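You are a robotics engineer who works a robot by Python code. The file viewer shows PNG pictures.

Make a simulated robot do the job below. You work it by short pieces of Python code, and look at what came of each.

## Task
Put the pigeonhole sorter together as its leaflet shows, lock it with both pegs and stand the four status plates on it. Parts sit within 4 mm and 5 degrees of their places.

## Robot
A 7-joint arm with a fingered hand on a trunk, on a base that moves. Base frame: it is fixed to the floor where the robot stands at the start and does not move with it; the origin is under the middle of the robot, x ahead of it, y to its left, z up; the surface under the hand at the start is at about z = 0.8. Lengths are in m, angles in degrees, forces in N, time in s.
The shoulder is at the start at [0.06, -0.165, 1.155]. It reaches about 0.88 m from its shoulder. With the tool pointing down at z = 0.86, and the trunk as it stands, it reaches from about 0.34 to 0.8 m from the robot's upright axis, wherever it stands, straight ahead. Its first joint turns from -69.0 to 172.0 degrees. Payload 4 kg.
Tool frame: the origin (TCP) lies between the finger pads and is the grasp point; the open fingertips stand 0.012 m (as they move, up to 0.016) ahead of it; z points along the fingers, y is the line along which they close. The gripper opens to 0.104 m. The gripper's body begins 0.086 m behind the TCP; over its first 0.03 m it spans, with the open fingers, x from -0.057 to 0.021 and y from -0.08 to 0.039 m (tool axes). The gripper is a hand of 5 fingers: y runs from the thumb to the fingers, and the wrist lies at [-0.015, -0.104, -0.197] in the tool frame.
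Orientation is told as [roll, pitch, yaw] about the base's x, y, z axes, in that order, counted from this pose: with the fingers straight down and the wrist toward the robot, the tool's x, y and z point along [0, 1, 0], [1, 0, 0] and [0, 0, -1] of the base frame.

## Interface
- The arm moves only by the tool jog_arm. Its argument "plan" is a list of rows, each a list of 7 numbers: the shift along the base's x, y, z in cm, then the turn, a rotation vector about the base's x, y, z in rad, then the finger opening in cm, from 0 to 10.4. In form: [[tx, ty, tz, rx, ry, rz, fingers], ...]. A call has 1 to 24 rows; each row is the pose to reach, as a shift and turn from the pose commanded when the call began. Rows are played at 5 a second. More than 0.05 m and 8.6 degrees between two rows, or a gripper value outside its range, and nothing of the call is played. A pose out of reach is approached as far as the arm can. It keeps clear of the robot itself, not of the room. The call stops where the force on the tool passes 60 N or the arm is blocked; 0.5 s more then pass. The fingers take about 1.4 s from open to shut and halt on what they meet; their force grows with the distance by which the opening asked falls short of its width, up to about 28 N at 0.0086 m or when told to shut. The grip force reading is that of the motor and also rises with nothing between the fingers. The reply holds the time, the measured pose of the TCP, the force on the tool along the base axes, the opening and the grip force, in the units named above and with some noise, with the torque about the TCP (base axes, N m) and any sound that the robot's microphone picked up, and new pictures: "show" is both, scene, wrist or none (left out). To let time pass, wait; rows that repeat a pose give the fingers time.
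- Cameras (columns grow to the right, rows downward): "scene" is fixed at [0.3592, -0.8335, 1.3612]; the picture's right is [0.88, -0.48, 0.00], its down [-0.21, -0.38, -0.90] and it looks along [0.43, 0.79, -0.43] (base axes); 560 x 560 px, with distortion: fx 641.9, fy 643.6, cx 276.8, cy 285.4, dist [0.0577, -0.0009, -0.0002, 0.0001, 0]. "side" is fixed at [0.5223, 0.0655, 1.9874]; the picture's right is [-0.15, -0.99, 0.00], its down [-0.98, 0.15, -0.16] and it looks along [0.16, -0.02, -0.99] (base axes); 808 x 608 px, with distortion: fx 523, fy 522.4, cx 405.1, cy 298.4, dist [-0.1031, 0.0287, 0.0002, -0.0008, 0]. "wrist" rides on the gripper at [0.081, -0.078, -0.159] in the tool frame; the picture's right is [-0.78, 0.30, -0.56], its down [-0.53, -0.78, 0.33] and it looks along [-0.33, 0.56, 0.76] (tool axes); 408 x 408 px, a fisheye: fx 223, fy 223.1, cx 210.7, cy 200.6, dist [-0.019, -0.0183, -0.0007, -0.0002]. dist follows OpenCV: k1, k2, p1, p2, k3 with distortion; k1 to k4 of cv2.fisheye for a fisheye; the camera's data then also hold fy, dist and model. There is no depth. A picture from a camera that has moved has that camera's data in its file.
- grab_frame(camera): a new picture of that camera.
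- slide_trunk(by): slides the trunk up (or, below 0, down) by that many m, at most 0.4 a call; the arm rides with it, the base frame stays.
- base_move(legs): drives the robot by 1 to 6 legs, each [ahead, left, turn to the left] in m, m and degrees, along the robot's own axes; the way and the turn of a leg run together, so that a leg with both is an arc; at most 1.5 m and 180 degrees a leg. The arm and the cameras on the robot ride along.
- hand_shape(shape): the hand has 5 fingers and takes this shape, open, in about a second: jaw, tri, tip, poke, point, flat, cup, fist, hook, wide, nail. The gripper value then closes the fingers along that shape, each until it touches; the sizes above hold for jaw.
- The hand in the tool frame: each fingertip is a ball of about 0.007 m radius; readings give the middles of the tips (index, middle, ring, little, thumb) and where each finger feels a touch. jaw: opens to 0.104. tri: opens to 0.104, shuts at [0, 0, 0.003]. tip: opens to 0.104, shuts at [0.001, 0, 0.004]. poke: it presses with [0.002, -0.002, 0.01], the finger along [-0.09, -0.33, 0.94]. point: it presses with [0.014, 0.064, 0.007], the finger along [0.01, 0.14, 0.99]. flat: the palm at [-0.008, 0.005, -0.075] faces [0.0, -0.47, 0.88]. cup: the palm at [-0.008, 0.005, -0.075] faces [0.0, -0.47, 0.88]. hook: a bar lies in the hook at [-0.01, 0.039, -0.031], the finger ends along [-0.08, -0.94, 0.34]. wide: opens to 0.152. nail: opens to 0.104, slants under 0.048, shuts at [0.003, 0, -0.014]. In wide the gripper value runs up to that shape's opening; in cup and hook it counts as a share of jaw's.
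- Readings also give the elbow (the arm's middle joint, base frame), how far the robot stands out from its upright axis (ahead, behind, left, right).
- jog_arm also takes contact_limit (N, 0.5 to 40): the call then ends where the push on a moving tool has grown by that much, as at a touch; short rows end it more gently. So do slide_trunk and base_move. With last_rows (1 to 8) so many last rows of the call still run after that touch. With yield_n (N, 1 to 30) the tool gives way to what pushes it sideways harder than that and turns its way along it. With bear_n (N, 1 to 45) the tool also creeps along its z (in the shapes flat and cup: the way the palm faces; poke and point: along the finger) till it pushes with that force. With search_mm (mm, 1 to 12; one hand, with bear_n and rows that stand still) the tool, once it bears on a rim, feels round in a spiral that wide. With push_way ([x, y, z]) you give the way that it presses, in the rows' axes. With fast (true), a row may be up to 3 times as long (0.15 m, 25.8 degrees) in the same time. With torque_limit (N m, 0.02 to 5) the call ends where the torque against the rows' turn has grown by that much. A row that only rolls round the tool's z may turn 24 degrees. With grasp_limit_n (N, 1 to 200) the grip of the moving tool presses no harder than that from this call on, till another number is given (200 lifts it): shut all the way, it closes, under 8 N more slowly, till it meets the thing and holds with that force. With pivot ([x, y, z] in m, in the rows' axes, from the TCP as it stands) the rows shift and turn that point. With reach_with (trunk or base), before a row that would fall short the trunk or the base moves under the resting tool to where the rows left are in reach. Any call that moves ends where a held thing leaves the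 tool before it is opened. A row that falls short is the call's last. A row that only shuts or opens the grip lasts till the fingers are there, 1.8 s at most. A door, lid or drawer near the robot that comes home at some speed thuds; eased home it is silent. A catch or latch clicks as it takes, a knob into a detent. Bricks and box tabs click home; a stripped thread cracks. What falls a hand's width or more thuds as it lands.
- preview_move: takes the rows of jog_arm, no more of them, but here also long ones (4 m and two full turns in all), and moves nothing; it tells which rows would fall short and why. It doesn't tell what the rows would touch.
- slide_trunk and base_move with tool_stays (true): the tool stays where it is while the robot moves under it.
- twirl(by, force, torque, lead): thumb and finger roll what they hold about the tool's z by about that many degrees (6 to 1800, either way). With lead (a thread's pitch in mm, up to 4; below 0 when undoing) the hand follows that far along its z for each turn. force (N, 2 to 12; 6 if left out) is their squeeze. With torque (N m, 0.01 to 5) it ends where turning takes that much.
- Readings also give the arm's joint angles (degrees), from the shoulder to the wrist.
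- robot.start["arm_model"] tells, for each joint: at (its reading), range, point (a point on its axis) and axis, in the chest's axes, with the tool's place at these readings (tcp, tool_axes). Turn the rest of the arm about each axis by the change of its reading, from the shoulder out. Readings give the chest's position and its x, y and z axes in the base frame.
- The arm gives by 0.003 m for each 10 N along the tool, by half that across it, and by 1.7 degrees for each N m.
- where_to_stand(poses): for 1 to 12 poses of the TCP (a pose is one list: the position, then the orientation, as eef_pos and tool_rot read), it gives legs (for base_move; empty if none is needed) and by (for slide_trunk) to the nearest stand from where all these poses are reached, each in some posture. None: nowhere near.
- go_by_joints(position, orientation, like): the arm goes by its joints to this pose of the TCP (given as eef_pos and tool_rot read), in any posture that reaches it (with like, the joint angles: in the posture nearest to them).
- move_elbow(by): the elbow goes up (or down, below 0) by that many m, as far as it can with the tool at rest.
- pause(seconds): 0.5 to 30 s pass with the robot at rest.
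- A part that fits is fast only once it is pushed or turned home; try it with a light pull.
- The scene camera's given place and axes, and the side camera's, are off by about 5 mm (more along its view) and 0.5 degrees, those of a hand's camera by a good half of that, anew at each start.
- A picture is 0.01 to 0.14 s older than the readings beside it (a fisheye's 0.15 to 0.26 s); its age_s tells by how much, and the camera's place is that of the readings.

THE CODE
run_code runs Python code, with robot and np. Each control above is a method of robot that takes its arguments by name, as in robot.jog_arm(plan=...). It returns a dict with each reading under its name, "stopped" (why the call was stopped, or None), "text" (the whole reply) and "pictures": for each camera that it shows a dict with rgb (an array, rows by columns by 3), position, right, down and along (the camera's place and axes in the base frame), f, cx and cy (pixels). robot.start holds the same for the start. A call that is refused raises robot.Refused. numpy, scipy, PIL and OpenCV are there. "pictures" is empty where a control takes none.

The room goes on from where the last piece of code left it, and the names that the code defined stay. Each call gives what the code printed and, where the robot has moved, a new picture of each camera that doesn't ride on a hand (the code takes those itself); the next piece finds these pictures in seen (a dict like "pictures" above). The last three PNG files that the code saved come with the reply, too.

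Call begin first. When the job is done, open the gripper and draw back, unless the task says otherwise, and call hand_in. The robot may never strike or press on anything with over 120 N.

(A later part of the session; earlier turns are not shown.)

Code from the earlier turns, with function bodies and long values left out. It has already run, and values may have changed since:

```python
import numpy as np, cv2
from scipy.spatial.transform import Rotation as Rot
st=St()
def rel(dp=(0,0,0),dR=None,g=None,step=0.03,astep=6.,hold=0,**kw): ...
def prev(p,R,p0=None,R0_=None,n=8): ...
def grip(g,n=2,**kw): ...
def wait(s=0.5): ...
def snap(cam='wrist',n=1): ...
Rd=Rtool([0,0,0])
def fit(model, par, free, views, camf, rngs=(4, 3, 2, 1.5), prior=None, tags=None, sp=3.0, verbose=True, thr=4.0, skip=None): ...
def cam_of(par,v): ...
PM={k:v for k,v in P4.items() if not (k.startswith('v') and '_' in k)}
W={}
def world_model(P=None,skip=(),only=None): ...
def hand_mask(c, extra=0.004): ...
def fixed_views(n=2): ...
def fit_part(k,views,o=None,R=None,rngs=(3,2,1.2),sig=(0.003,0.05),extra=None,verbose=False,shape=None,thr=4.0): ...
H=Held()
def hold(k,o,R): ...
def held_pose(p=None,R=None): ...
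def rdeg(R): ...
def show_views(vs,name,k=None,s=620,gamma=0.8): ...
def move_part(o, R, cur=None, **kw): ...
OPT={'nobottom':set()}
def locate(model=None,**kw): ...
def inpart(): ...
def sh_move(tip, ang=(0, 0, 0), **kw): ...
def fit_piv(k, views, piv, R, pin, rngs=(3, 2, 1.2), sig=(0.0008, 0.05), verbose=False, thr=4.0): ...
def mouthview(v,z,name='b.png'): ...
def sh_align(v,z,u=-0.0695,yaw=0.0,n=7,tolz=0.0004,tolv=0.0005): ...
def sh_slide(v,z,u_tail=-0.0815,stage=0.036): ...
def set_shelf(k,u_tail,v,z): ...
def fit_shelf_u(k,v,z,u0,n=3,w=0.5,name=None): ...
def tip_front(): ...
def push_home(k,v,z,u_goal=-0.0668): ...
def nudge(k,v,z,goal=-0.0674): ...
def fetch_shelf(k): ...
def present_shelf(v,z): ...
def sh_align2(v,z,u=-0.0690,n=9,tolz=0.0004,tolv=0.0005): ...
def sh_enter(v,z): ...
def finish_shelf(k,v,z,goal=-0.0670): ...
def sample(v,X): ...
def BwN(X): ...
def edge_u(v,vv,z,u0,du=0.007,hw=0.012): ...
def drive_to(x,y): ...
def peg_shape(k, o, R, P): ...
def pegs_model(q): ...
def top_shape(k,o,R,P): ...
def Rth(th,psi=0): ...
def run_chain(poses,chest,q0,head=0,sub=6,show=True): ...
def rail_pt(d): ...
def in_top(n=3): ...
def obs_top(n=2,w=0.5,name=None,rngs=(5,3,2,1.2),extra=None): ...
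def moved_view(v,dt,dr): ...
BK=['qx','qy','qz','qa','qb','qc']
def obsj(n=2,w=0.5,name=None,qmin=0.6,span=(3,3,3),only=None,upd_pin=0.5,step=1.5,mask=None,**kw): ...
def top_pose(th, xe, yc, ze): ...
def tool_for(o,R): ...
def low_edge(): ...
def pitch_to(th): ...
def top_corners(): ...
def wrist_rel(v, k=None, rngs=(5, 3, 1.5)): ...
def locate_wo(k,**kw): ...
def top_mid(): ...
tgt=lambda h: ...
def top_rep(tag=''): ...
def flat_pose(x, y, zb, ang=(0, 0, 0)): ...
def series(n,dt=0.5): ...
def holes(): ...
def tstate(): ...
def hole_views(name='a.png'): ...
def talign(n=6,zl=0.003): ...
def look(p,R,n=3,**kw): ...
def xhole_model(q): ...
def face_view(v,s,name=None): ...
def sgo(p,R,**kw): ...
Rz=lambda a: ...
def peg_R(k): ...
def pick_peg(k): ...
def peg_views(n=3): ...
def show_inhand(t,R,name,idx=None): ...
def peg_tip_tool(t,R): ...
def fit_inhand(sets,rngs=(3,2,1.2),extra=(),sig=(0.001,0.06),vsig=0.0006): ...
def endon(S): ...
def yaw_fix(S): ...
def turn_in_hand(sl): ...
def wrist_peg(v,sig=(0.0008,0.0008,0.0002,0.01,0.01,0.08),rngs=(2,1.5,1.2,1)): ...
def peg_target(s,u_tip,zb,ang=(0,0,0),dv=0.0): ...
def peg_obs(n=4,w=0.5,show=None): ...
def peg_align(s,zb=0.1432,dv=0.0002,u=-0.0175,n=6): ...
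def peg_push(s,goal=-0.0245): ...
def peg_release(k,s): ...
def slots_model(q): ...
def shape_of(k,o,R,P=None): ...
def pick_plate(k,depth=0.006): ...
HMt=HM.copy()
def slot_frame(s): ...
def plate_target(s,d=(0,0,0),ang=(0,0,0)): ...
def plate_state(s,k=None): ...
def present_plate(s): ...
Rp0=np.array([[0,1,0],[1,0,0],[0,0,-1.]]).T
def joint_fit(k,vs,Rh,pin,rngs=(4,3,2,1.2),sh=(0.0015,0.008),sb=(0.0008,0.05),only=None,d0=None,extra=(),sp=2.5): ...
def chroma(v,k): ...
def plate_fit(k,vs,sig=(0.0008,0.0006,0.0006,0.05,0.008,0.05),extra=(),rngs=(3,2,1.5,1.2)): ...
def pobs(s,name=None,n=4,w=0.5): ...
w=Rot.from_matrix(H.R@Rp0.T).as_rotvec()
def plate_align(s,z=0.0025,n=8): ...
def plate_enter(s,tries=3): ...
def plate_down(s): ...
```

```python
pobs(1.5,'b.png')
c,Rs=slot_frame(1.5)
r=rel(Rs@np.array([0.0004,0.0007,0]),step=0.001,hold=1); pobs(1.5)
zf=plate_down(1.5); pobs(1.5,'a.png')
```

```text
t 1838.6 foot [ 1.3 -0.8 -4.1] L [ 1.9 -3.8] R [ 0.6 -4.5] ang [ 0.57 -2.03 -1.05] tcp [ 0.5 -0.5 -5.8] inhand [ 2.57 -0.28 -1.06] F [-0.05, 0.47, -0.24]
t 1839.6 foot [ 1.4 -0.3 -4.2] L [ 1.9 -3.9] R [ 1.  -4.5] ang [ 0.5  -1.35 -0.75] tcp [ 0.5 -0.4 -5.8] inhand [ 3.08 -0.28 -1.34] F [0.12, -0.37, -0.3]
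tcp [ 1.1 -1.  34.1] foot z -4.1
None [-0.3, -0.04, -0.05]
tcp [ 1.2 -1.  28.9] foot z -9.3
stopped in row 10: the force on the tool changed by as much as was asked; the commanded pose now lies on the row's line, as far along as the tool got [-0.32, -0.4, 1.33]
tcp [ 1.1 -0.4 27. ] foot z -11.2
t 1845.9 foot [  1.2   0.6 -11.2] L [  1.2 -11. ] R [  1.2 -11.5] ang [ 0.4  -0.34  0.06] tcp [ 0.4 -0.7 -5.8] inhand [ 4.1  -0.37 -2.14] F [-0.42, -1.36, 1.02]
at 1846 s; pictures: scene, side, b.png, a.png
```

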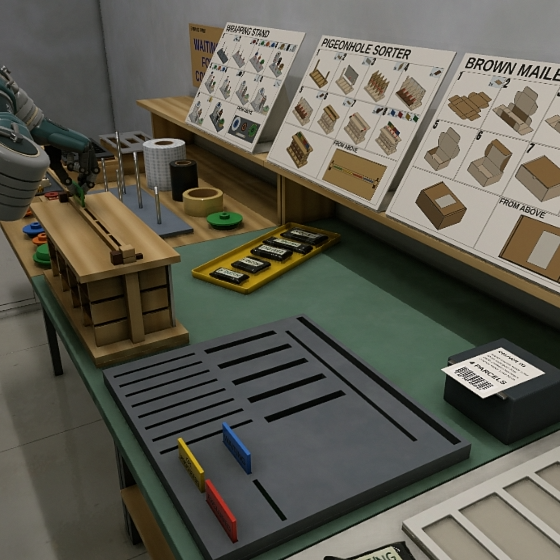

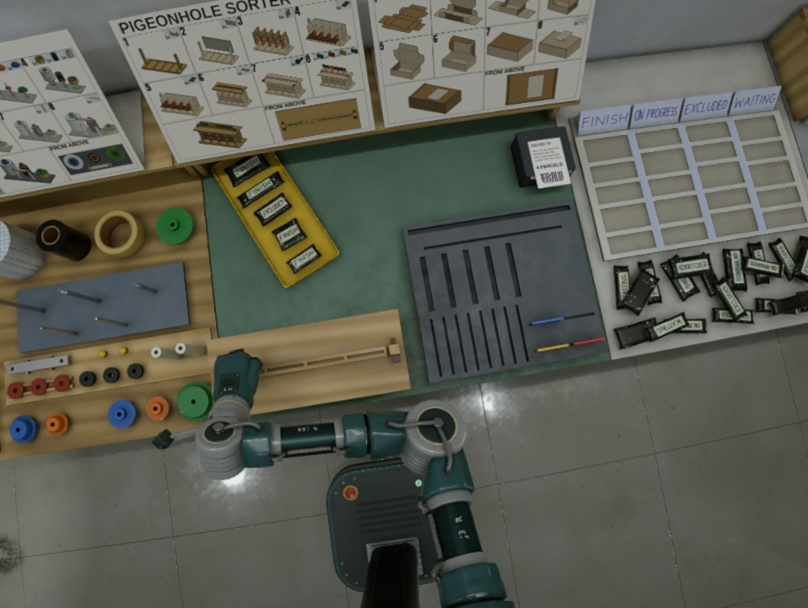

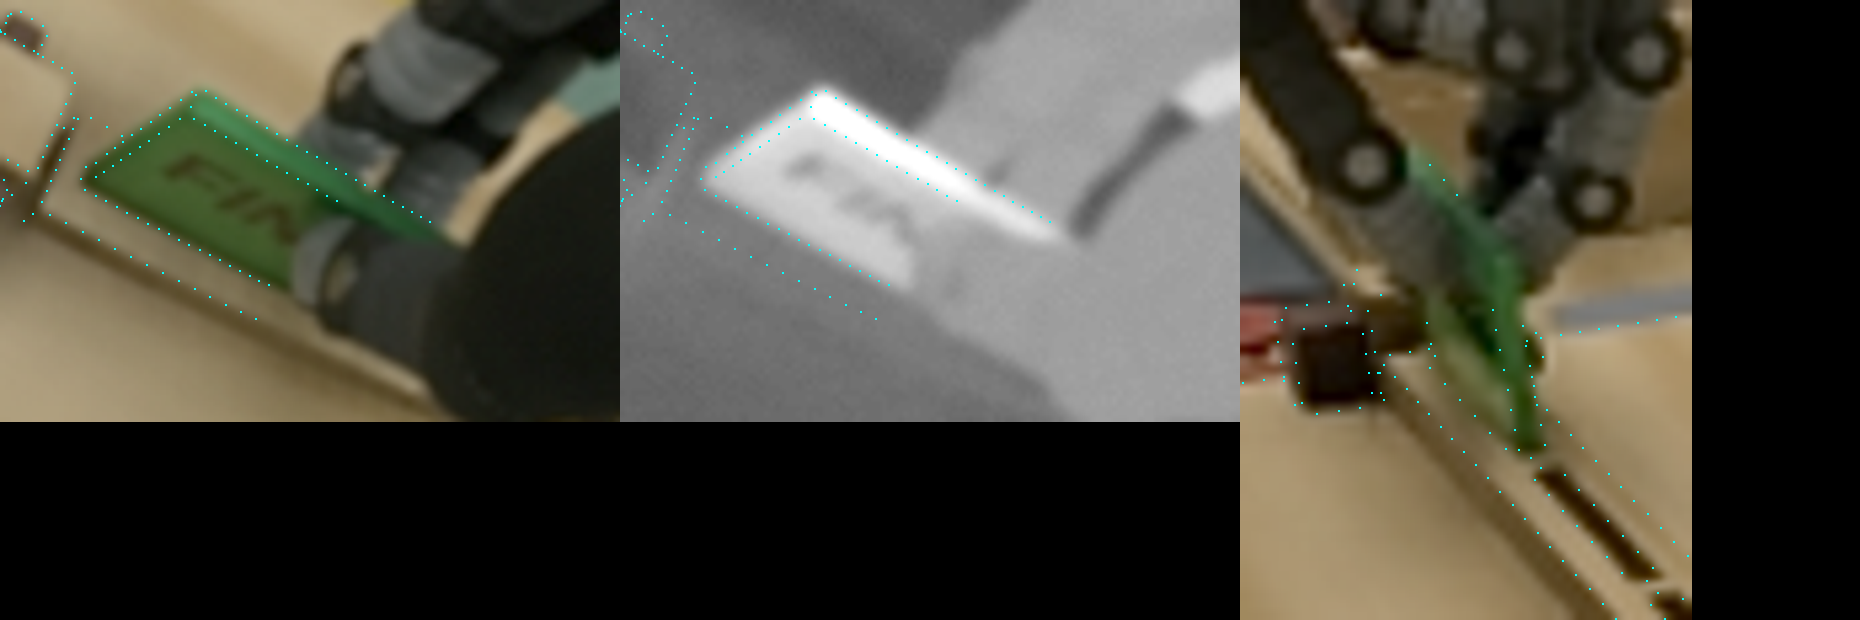

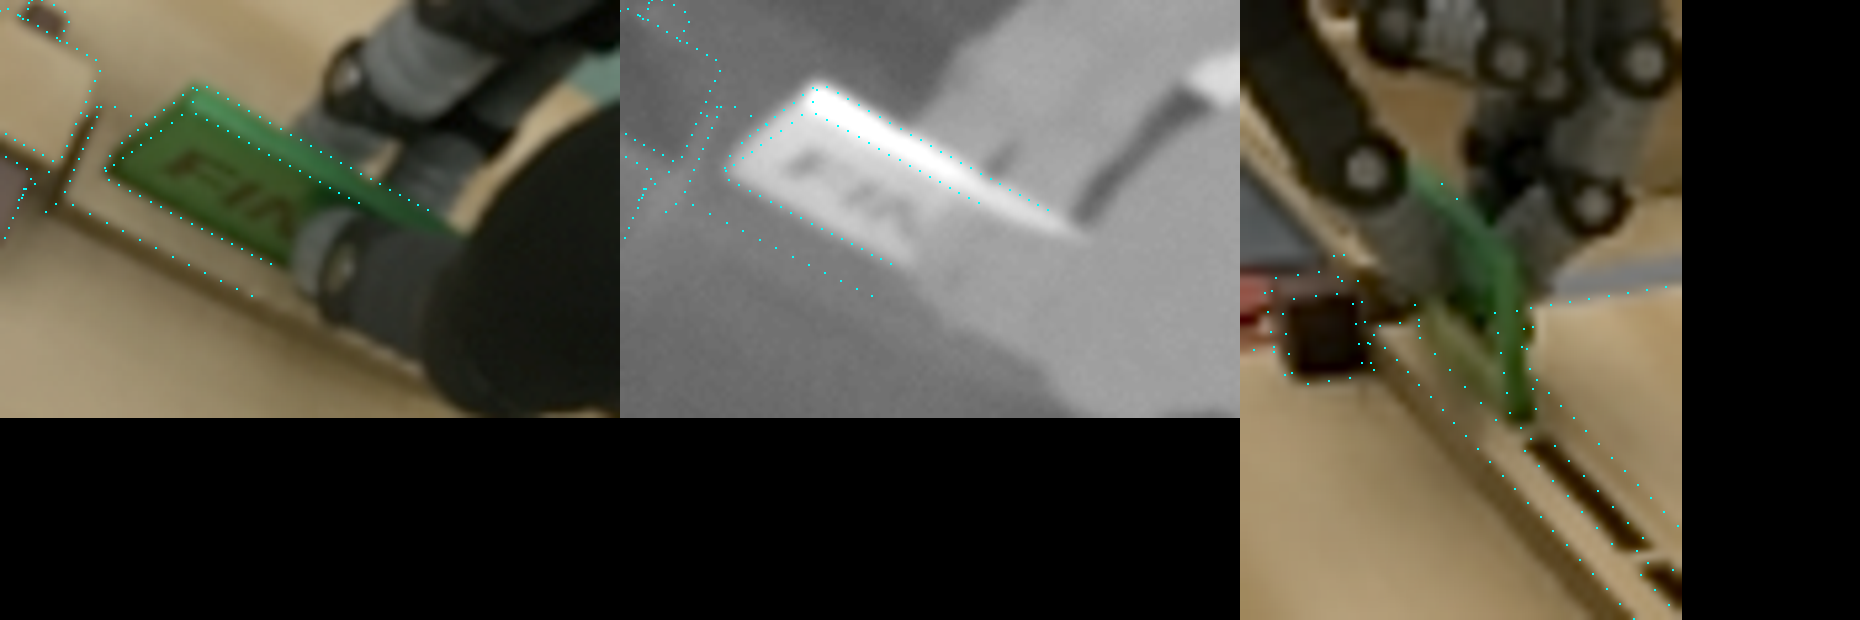

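```python
def plate_release(k,s):
    grip(1.5,n=2); H.k=None; rel((0,0,0.022),step=0.003); rel((-0.01,-0.03,0.025),step=0.008)
    W[k]=plate_target(s,(0,0,-0.012)); OPT['nobottom'].add(k)
    v=locate_wo(k,n=4,rngs=(3,2,1.2)); vs=[v]+fixed_views(4); o,R=fit_part(k,vs,rngs=(2.5,1.5,1.2),sig=(0.002,0.04)); W[k]=(o,R); c,Rs=slot_frame(s)
    print(k,'top',(Rs.T@(o-c)*1000).round(1),'ang',rdeg(Rs.T@R)); show_views(vs,'a.png',k)
plate_release('plg',1.5)
```

```text
plg top [ 0.6  0.9 31.8] ang [-0.09 -0.19 -0.38]
at 1852 s; pictures: scene, side, a.png
```

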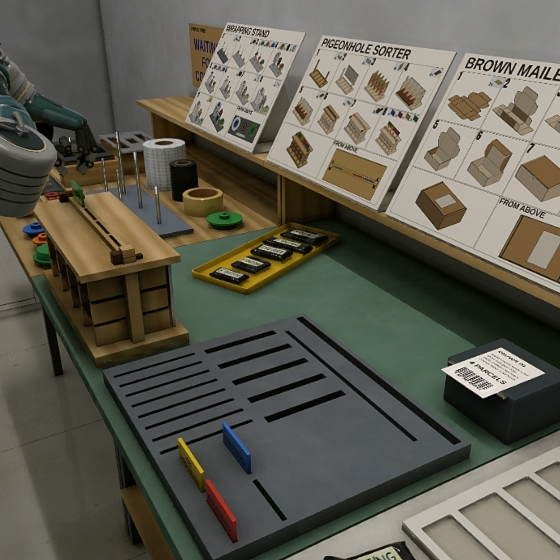

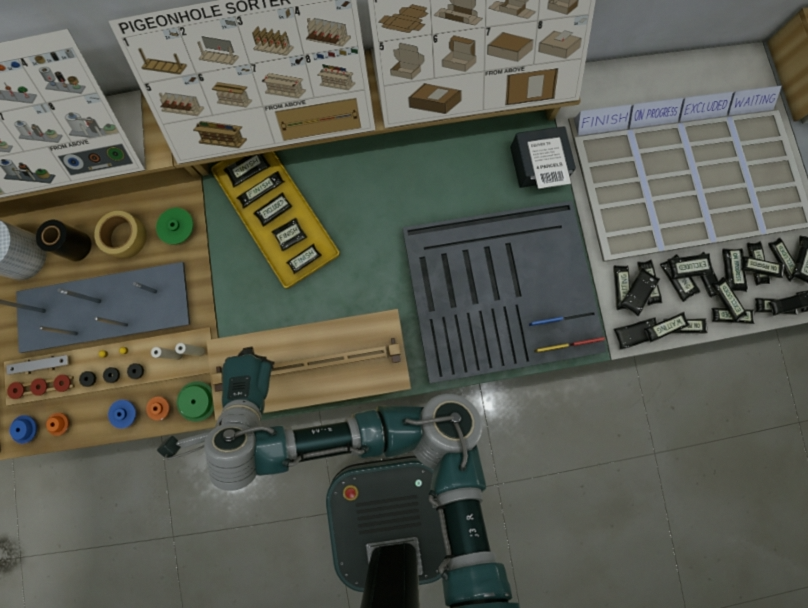

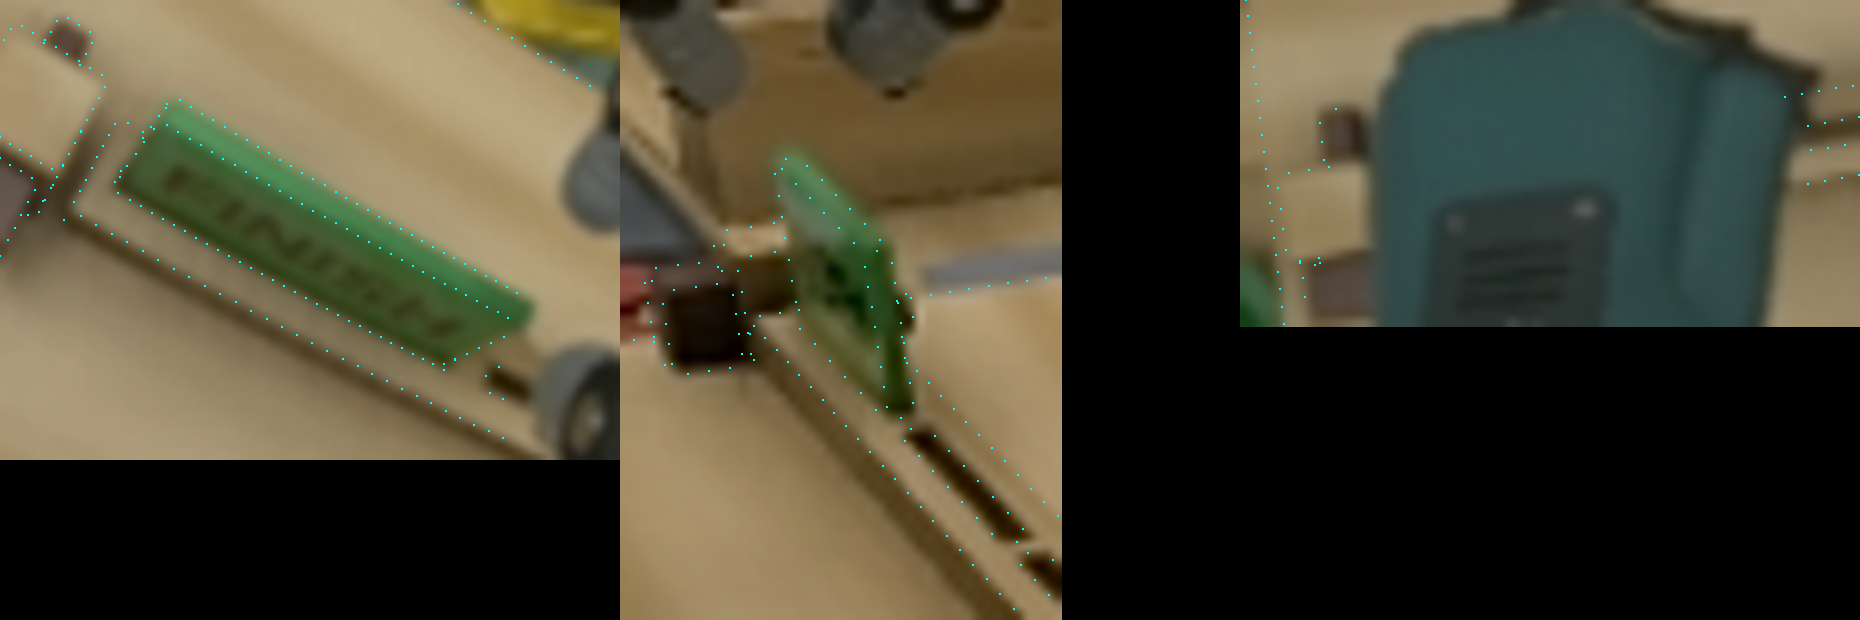

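```python
import inspect
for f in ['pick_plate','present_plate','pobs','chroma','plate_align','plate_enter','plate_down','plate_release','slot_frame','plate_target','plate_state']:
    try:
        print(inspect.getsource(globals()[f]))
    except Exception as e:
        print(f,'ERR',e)
print(st.p, st.R)
```

```text
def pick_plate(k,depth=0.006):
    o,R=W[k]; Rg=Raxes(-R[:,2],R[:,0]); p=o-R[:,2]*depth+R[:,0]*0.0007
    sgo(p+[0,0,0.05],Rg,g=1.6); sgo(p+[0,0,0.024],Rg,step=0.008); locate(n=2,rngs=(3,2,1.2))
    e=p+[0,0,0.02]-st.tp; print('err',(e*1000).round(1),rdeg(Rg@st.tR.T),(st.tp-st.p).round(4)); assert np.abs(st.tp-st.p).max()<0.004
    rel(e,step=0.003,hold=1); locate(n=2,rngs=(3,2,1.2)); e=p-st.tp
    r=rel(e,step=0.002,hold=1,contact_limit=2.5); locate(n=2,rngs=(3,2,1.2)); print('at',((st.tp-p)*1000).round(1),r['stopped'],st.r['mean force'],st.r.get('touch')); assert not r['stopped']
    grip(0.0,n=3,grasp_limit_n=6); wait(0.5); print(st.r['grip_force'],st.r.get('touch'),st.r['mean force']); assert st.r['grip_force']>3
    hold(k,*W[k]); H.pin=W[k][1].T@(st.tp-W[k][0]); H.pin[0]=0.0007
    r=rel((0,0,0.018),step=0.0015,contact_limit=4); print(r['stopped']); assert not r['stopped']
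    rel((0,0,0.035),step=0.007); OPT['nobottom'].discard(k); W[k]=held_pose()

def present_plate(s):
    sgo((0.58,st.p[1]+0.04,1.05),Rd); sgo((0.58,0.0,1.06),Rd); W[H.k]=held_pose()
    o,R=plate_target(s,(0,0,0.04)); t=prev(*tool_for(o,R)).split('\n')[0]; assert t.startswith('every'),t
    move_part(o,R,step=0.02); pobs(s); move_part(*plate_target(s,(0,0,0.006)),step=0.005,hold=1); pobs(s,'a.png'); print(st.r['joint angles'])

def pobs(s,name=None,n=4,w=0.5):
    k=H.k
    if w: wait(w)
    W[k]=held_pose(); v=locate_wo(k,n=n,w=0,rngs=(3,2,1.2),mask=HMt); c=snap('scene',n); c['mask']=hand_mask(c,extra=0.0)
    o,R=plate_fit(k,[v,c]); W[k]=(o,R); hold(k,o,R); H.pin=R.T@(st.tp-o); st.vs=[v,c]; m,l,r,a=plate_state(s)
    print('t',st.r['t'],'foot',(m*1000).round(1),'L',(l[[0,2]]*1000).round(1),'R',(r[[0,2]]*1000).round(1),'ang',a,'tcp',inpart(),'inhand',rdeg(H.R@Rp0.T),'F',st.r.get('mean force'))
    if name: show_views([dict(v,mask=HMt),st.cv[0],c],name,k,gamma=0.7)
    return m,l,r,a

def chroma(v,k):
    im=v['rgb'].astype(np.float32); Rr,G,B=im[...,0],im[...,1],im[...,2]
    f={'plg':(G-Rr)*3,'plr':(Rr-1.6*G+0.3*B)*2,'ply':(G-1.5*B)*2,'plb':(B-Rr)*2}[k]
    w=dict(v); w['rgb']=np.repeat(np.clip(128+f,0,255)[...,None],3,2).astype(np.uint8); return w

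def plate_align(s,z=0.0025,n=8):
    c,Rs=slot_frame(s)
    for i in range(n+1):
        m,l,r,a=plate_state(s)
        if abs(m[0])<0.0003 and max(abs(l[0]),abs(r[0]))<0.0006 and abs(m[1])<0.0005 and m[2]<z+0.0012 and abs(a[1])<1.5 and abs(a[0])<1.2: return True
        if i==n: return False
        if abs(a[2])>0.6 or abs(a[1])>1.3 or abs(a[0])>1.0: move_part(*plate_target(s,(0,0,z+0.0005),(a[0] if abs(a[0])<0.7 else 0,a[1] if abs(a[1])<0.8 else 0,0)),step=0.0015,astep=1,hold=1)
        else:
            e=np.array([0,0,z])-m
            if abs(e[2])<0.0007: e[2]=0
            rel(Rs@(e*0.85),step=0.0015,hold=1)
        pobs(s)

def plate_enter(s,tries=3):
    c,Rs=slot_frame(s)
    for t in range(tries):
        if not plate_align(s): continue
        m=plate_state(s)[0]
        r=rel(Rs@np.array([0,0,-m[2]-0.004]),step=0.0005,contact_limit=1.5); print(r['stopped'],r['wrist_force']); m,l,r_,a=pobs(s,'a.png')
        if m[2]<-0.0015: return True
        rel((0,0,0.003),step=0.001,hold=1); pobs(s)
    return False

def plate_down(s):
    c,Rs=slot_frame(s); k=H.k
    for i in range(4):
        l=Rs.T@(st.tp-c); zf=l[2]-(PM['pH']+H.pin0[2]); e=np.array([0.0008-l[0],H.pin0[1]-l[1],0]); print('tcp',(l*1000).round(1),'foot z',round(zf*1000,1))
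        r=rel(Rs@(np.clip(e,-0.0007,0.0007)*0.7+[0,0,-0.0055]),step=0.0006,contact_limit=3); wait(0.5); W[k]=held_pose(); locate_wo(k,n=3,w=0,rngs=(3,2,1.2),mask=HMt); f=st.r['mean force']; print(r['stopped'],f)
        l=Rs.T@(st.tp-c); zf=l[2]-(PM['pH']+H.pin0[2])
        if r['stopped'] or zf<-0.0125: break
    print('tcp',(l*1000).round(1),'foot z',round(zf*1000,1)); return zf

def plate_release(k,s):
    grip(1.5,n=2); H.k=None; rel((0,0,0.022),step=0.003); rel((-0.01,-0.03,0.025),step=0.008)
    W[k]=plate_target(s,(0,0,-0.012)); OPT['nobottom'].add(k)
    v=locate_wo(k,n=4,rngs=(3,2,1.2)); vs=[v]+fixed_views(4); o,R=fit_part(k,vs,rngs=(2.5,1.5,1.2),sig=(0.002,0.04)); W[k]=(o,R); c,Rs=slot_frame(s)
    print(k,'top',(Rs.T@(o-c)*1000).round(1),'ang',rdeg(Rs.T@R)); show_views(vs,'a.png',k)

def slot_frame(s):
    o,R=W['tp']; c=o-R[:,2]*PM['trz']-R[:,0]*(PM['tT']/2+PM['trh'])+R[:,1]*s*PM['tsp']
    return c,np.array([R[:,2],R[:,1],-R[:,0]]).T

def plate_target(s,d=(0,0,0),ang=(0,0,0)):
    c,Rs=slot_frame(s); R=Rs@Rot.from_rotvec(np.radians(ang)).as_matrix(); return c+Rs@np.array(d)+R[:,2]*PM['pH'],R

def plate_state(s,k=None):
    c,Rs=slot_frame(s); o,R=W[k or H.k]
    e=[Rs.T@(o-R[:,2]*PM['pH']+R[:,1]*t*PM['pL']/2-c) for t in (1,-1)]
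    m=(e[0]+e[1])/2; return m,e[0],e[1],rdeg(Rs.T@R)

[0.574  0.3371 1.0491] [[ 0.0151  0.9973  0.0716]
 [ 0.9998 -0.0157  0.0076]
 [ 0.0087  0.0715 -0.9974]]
at 1852 s; pictures: none, as the robot has not moved
```

```python
print(W['ply'][0],W['plr'][0],W['plb'][0])
sgo((0.58,0.25,1.075),Rd); sgo((0.58,0.0,1.07),Rd); sgo((0.60,-0.20,1.04),Rd)
x,y,_=W['ply'][0]
sgo((x,y,0.93),Rd)
print(st.p, st.r['joint angles'])
v=locate(n=3,rngs=(3,2,1.2))
vs=[v]+fixed_views(3)
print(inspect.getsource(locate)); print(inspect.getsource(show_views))
```

```text
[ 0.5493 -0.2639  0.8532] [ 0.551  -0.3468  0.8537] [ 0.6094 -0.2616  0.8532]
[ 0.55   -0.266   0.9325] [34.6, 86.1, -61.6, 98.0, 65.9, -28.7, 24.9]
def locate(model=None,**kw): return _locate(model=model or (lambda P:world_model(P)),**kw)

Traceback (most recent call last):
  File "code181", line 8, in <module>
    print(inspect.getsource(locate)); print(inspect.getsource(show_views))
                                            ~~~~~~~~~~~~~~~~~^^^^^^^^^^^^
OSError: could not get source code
at 1862 s; pictures: scene, side
```

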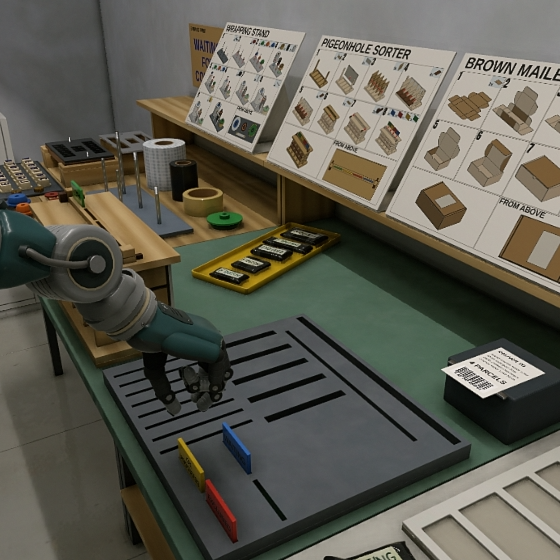

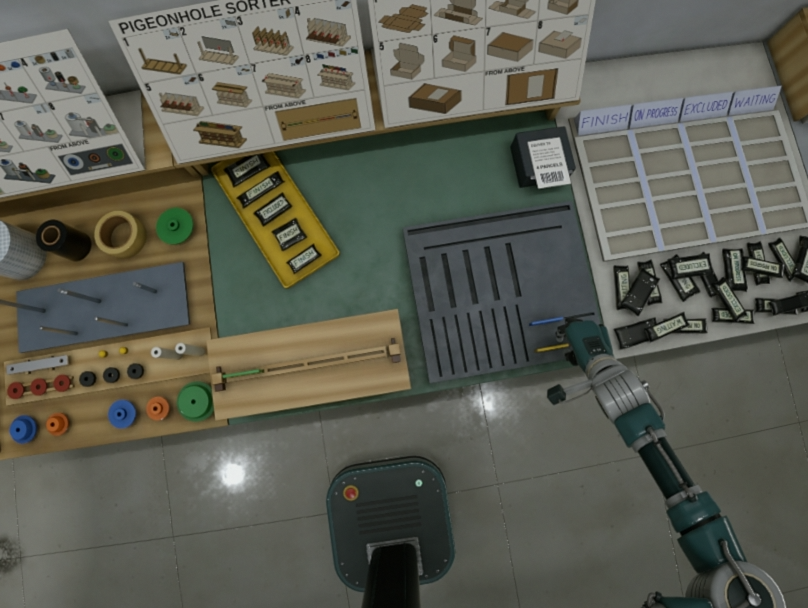

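```python
show_views(vs,'a.png','ply')
from PIL import Image
Image.fromarray(v['rgb']).resize((1020,1020),Image.BICUBIC).save('b.png')
print(W['ply'][1].round(3), Rp0.round(3))
```

```text
[[ 1.    -0.022  0.   ]
 [ 0.022  1.     0.   ]
 [ 0.     0.     1.   ]] [[ 0.  1.  0.]
 [ 1.  0.  0.]
 [ 0.  0. -1.]]
at 1862 s; pictures: a.png, b.png
```

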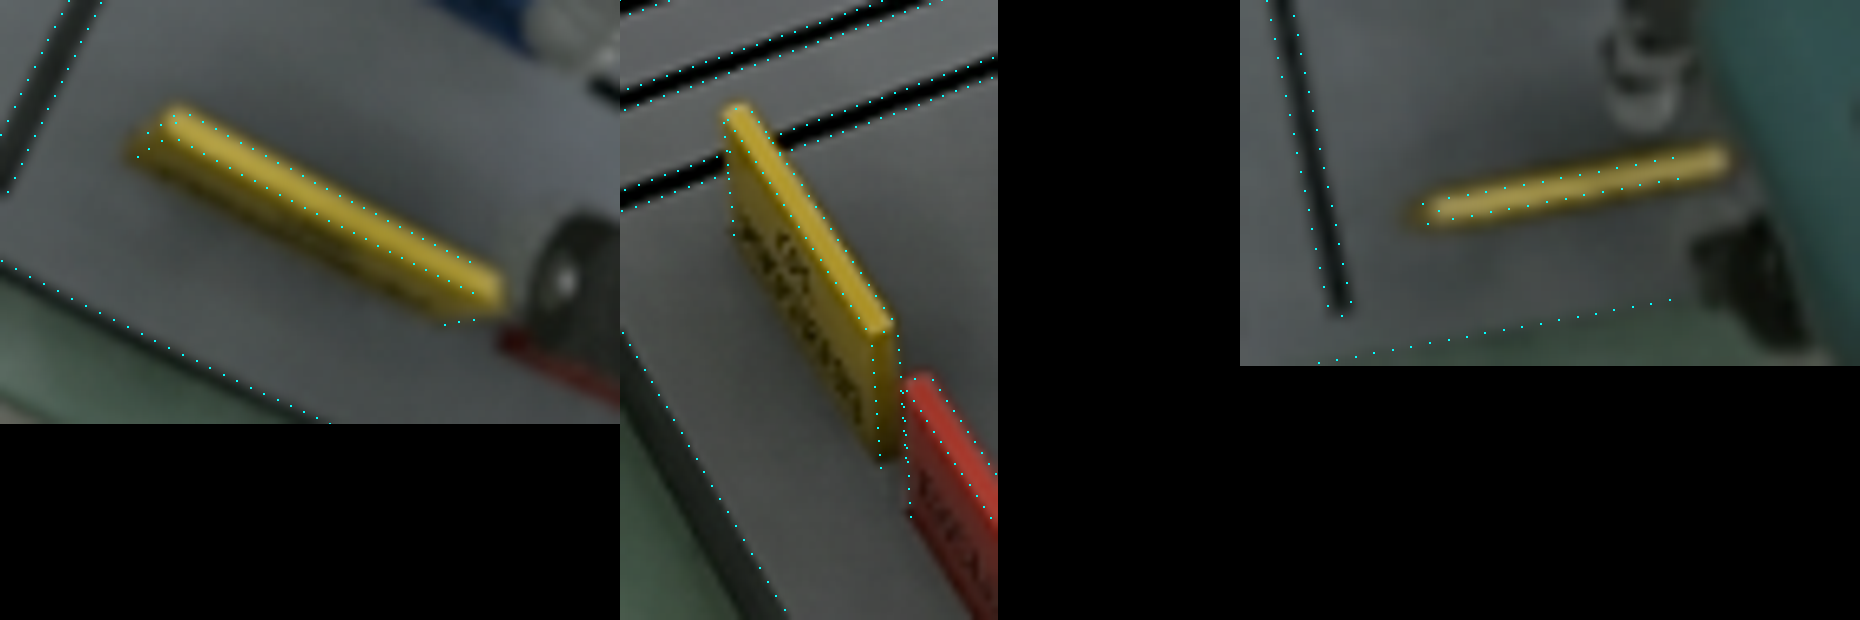

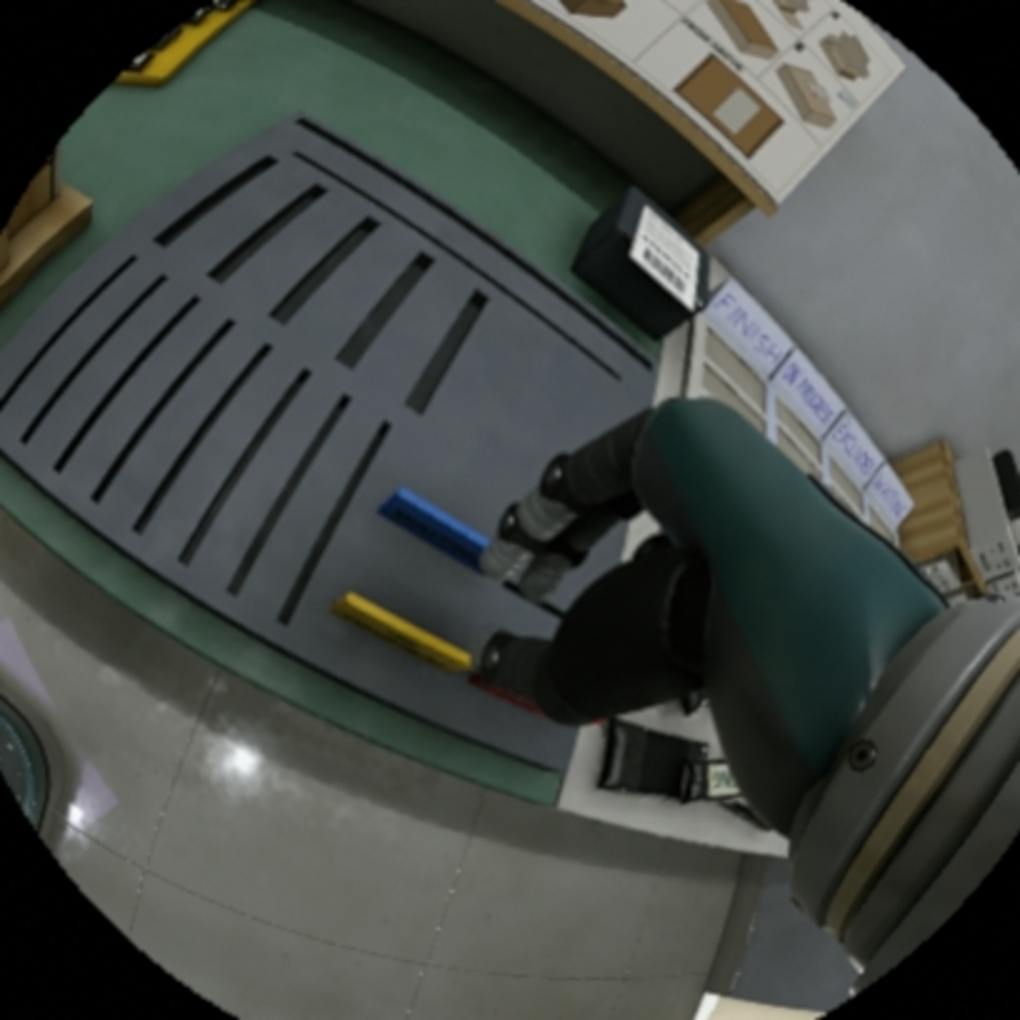

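```python
pick_plate('ply')
H.pin0=np.r_[0,H.pin[1:]]; H.ip=Rot.from_matrix(H.R@Rp0.T).as_rotvec()[1]
print(H.pin,H.ip, st.r['opening'] if 'opening' in st.r else st.r.keys())
v=locate_wo('ply',n=3,w=0.3,rngs=(3,2,1.2),mask=HMt); c=snap('scene',3)
show_views([dict(v,mask=HMt),chroma(v,'ply'),c],'a.png','ply')
```

```text
err [-0.1 -0.4 -3.6] [-0.15 -0.01 -0.03] [ 0.0008 -0.0011  0.0002]
at [0.1 0.8 0.4] None [-0.03, -0.4, 0.19] None
6.2 [[0.01, 0.0019, 0.0051], [-0.0092, 0.0004, 0.0036], None, None, [0.0001, -0.0042, 0.003]] [0.09, 0.08, 0.33]
None
[ 0.0007  0.0008 -0.0056] -0.0021342755996704025 dict_keys(['stopped', 'text', 't', 'eef_pos', 'tool_rot', 'wrist_force', 'moment', 'grip_width', 'grip_force', 'shape', 'fingertips', 'touch', 'joint angles', 'elbow', "joints allow a turn about the tool's z of", 'trunk travel left (down, up)', 'robot x, y, heading', 'stands out', 'chest position', 'chest axes', 'pictures'])
Traceback (most recent call last):
  File "code183", line 4, in <module>
    v=locate_wo('ply',n=3,w=0.3,rngs=(3,2,1.2),mask=HMt); c=snap('scene',3)
  File "code132", line 6, in locate_wo
    return locate(model=mdl,**kw)
  File "code41", line 13, in locate
    def locate(model=None,**kw): return _locate(model=model or (lambda P:world_model(P)),**kw)
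                                        ~~~~~~~^^^^^^^^^^^^^^^^^^^^^^^^^^^^^^^^^^^^^^^^^^^^^^^
  File "code28", line 3, in locate
    if w: wait(w)
          ~~~~^^^
Refused: 0.3 is not a number from 0.5 to 30
at 1875 s; pictures: scene, side
```

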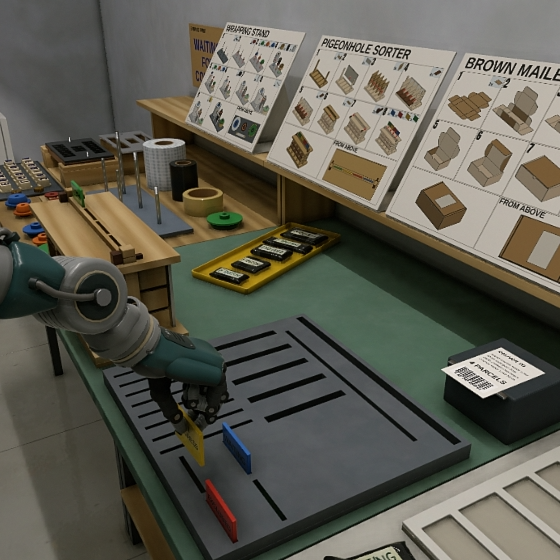

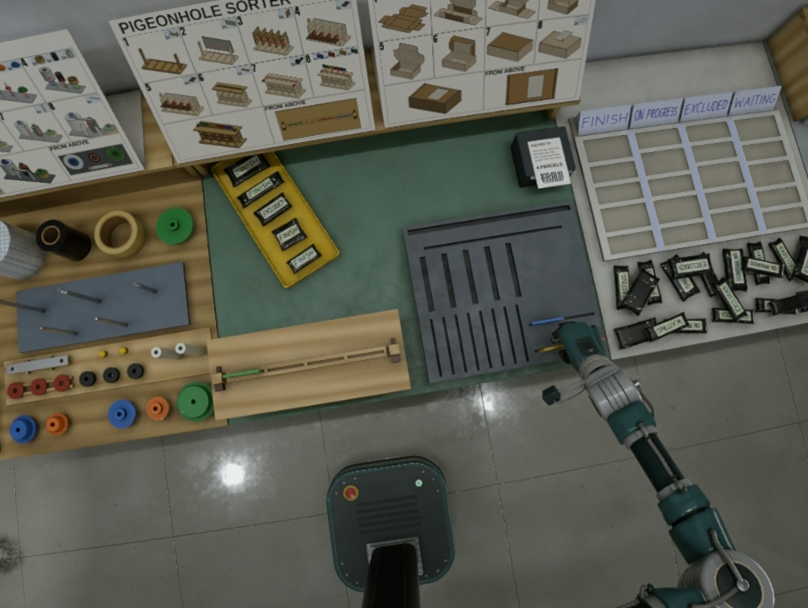

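```python
s=0.5
sgo((0.58,st.p[1]+0.04,1.05),Rd); sgo((0.58,0.0,1.06),Rd); W[H.k]=held_pose()
o,R=plate_target(s,(0,0,0.04)); t=prev(*tool_for(o,R)).split('\n')[0]; assert t.startswith('every'),t
move_part(o,R,step=0.02); pobs(s,'a.png')
```

```text
t 1884.8 foot [-2.1  1.6 40.3] L [-4.3 40.1] R [ 0.1 40.5] ang [-0.37  1.67  3.59] tcp [ 0.5  0.6 -5.5] inhand [ 1.59 -0.12 -3.35] F [-0.21, 0.15, 0.02]
at 1885 s; pictures: scene, side, a.png
```

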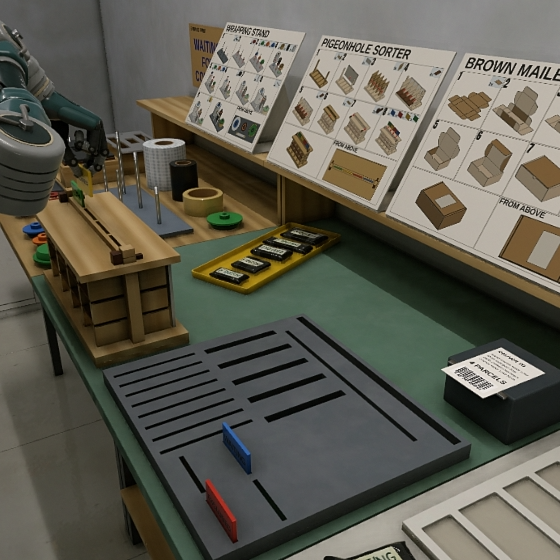

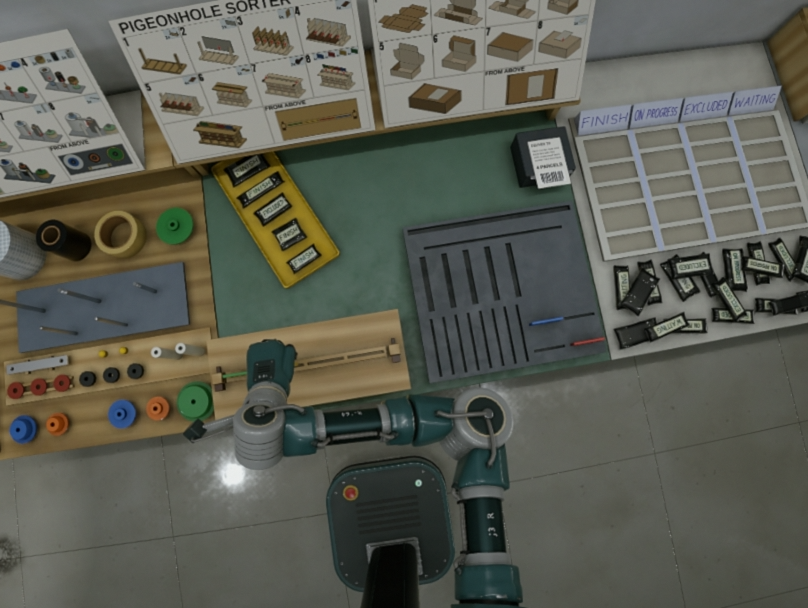

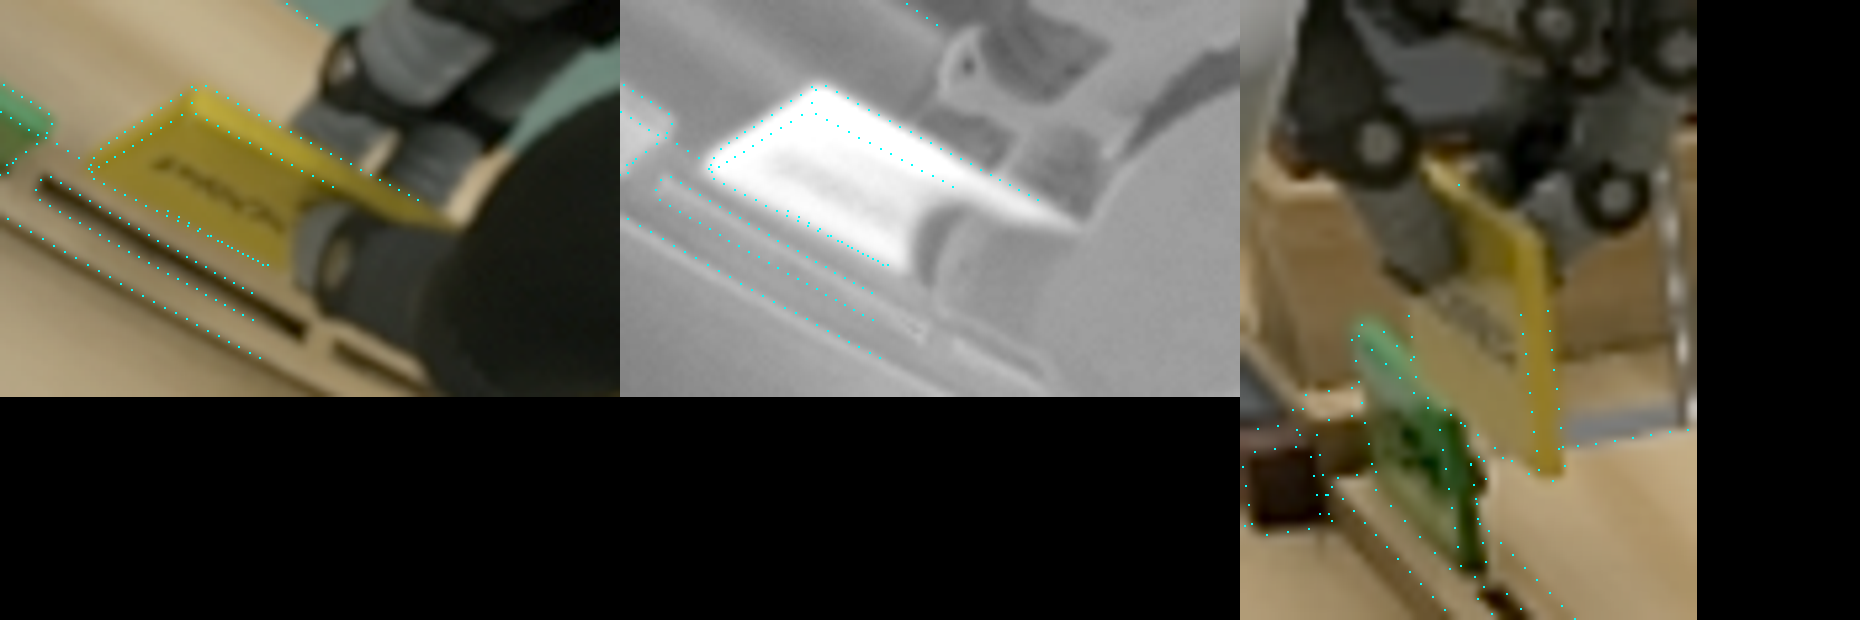

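```python
def chroma(v,k):
    im=v['rgb'].astype(np.float32); Rr,G,B=im[...,0],im[...,1],im[...,2]
    f={'plg':(G-Rr)*3,'plr':(Rr-1.6*G+0.3*B)*1.5-20,'ply':(G-1.5*B)*2-70,'plb':(B-Rr)*1.1}[k]
    w=dict(v); w['rgb']=np.repeat(np.clip(128+f,0,255)[...,None],3,2).astype(np.uint8); return w
pobs(s)
move_part(*plate_target(s,(0,0,0.006)),step=0.005,hold=1); pobs(s,'a.png'); print(st.r['joint angles'])
```

```text
t 1885.3 foot [-1.9  1.5 40.4] L [-4.2 40.2] R [ 0.3 40.6] ang [-0.37  1.41  3.75] tcp [ 0.6  0.6 -5.5] inhand [ 1.33 -0.11 -3.52] F [0.09, -0.04, -0.18]
t 1887.7 foot [ 1.4 -0.3  4.6] L [1.5 4.7] R [1.3 4.5] ang [ 0.17 -0.67 -0.19] tcp [ 0.6  0.7 -5.5] inhand [ 0.65 -0.11 -3.46] F [0.24, -0.16, -0.14]
[61.1, 11.2, -74.2, 103.9, 24.8, -99.8, 78.8]
at 1888 s; pictures: scene, side, a.png
```

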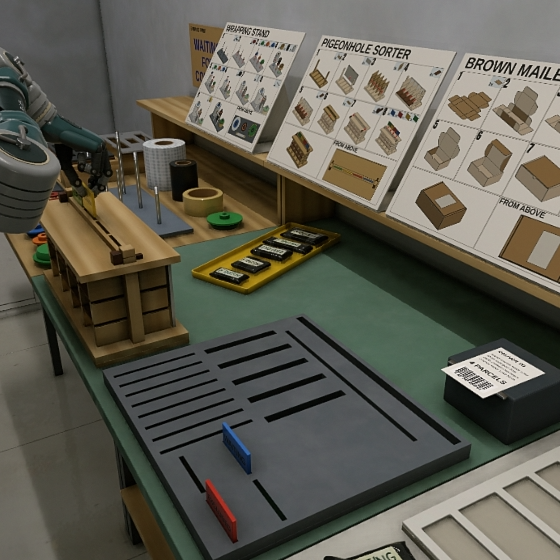

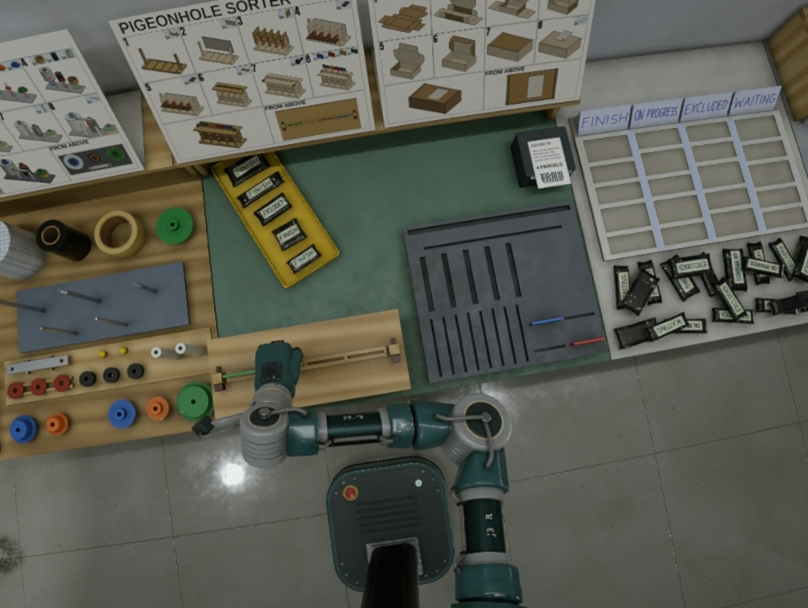

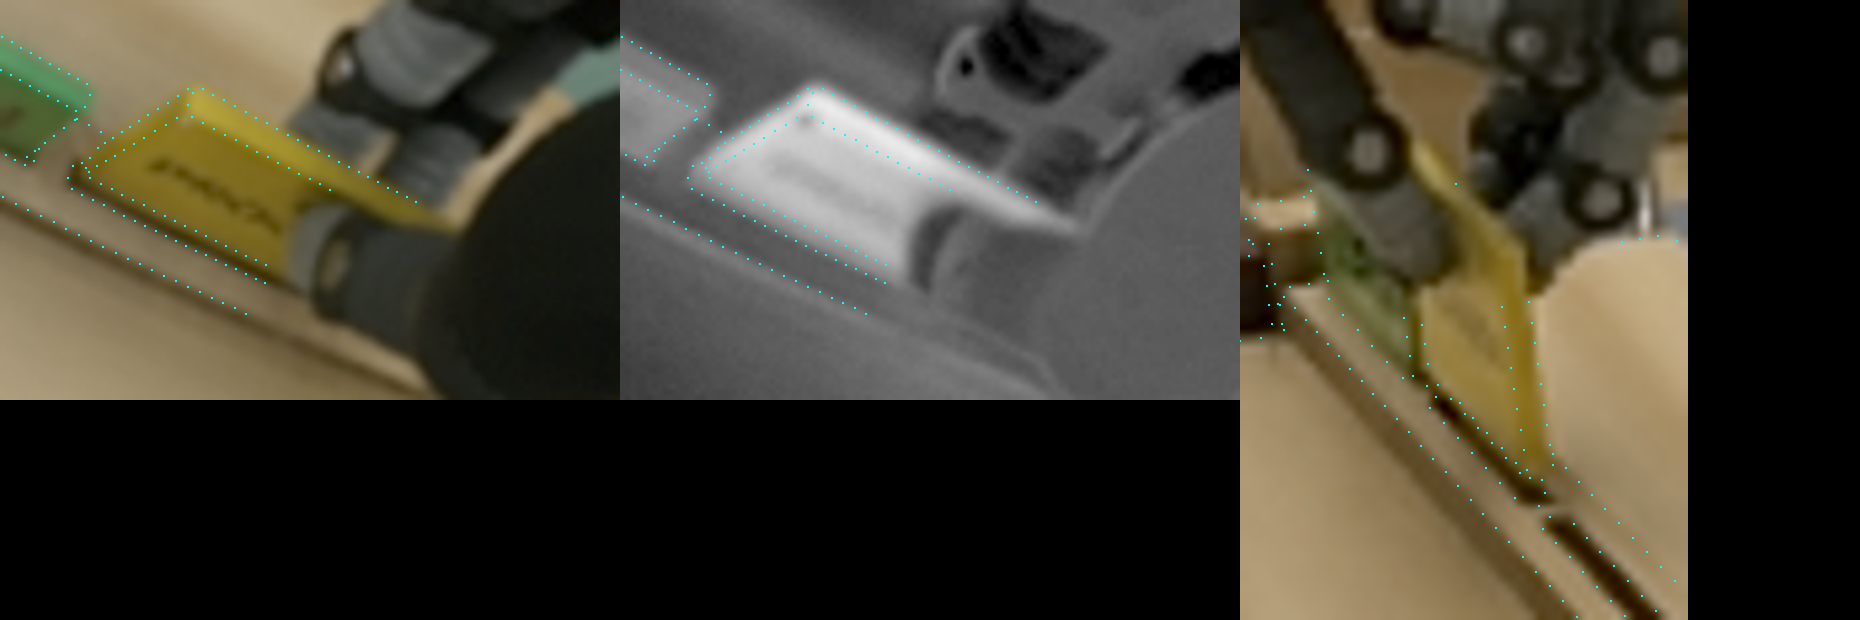

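```python
print([j['range'] for j in robot.start['arm_model']['joints']] if isinstance(robot.start['arm_model'],dict) and 'joints' in robot.start['arm_model'] else robot.start['arm_model'])
ok=plate_enter(s); print(ok)
```

```text
{'at': [91.49, 54.76, -76.65, 123.66, 64.37, -87.63, 66.99], 'range': [[-66.0, 170.0], [-23.0, 147.0], [-147.0, 147.0], [2.0, 144.0], [-164.0, 164.0], [-115.0, 115.0], [-172.0, 172.0]], 'point': [[0.0573, -0.0918, 0.0003], [0.0573, -0.1618, 0.0005], [0.1161, -0.2451, 0.0024], [0.2692, -0.4283, 0.0118], [0.3219, -0.3414, 0.0353], [0.395, -0.1411, 0.0787], [0.4283, -0.1413, 0.0349]], 'axis': [[0.0, -1.0, 0.0028], [0.0283, -0.0028, -0.9996], [0.5767, -0.8167, 0.0186], [-0.216, -0.1306, 0.9676], [0.3361, 0.9205, 0.1993], [0.733, -0.3885, 0.5583], [0.6047, -0.0036, -0.7964]], 'slides': [False, False, False, False, False, False, False], 'tcp': [0.5002, -0.1269, -0.1182], 'tool_axes': [[0.0001, 1.0, -0.0044], [1.0, -0.0001, 0.0036], [0.0036, -0.0044, -1.0]]}
t 1889.1 foot [-1.2  0.   2.2] L [-1.3  2.4] R [-1.2  2.1] ang [0.26 0.43 0.09] tcp [ 0.5  0.6 -5.4] inhand [ 1.76 -0.03 -3.73] F [0.34, -0.38, 0.02]
t 1890.0 foot [ 1.3 -0.1  3.3] L [2.1 3.4] R [0.4 3.2] ang [ 0.16 -1.08 -1.44] tcp [ 0.6  0.5 -5.5] inhand [ 0.31 -0.13 -2.14] F [-0.01, -0.12, -0.73]
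t 1891.6 foot [-1.2  0.3  2.2] L [-1.2  2.5] R [-1.2  1.9] ang [0.48 1.29 0.  ] tcp [ 0.6  0.4 -5.2] inhand [ 1.62 -0.04 -2.29] F [0.17, -0.05, -0.55]
t 1892.5 foot [-0.5 -0.1  2.8] L [-1.5  3.1] R [0.5 2.5] ang [0.41 2.49 1.7 ] tcp [ 0.8  0.4 -5.2] inhand [ 2.83 -0.1  -4.01] F [-0.31, 0.15, -0.26]
t 1894.5 foot [-0.2 -0.1  2.5] L [-0.4  2.7] R [-0.   2.3] ang [ 0.36 -0.97  0.29] tcp [ 0.7  0.3 -5.2] inhand [ 1.66 -0.07 -3.92] F [0.15, -0.31, -0.12]
stopped in row 14: the force on the tool changed by as much as was asked; the commanded pose now lies on the row's line, as far along as the tool got [0.3, -1.0, 1.9]
t 1898.4 foot [ 0.5 -0.3 -2.8] L [ 1.4 -2.4] R [-0.4 -3.1] ang [ 0.56 -0.89 -1.43] tcp [ 0.3  0.7 -5.5] inhand [ 1.73 -0.04 -2.18] F [0.32, -0.66, 1.32]
True
at 1898 s; pictures: scene, side, a.png
```

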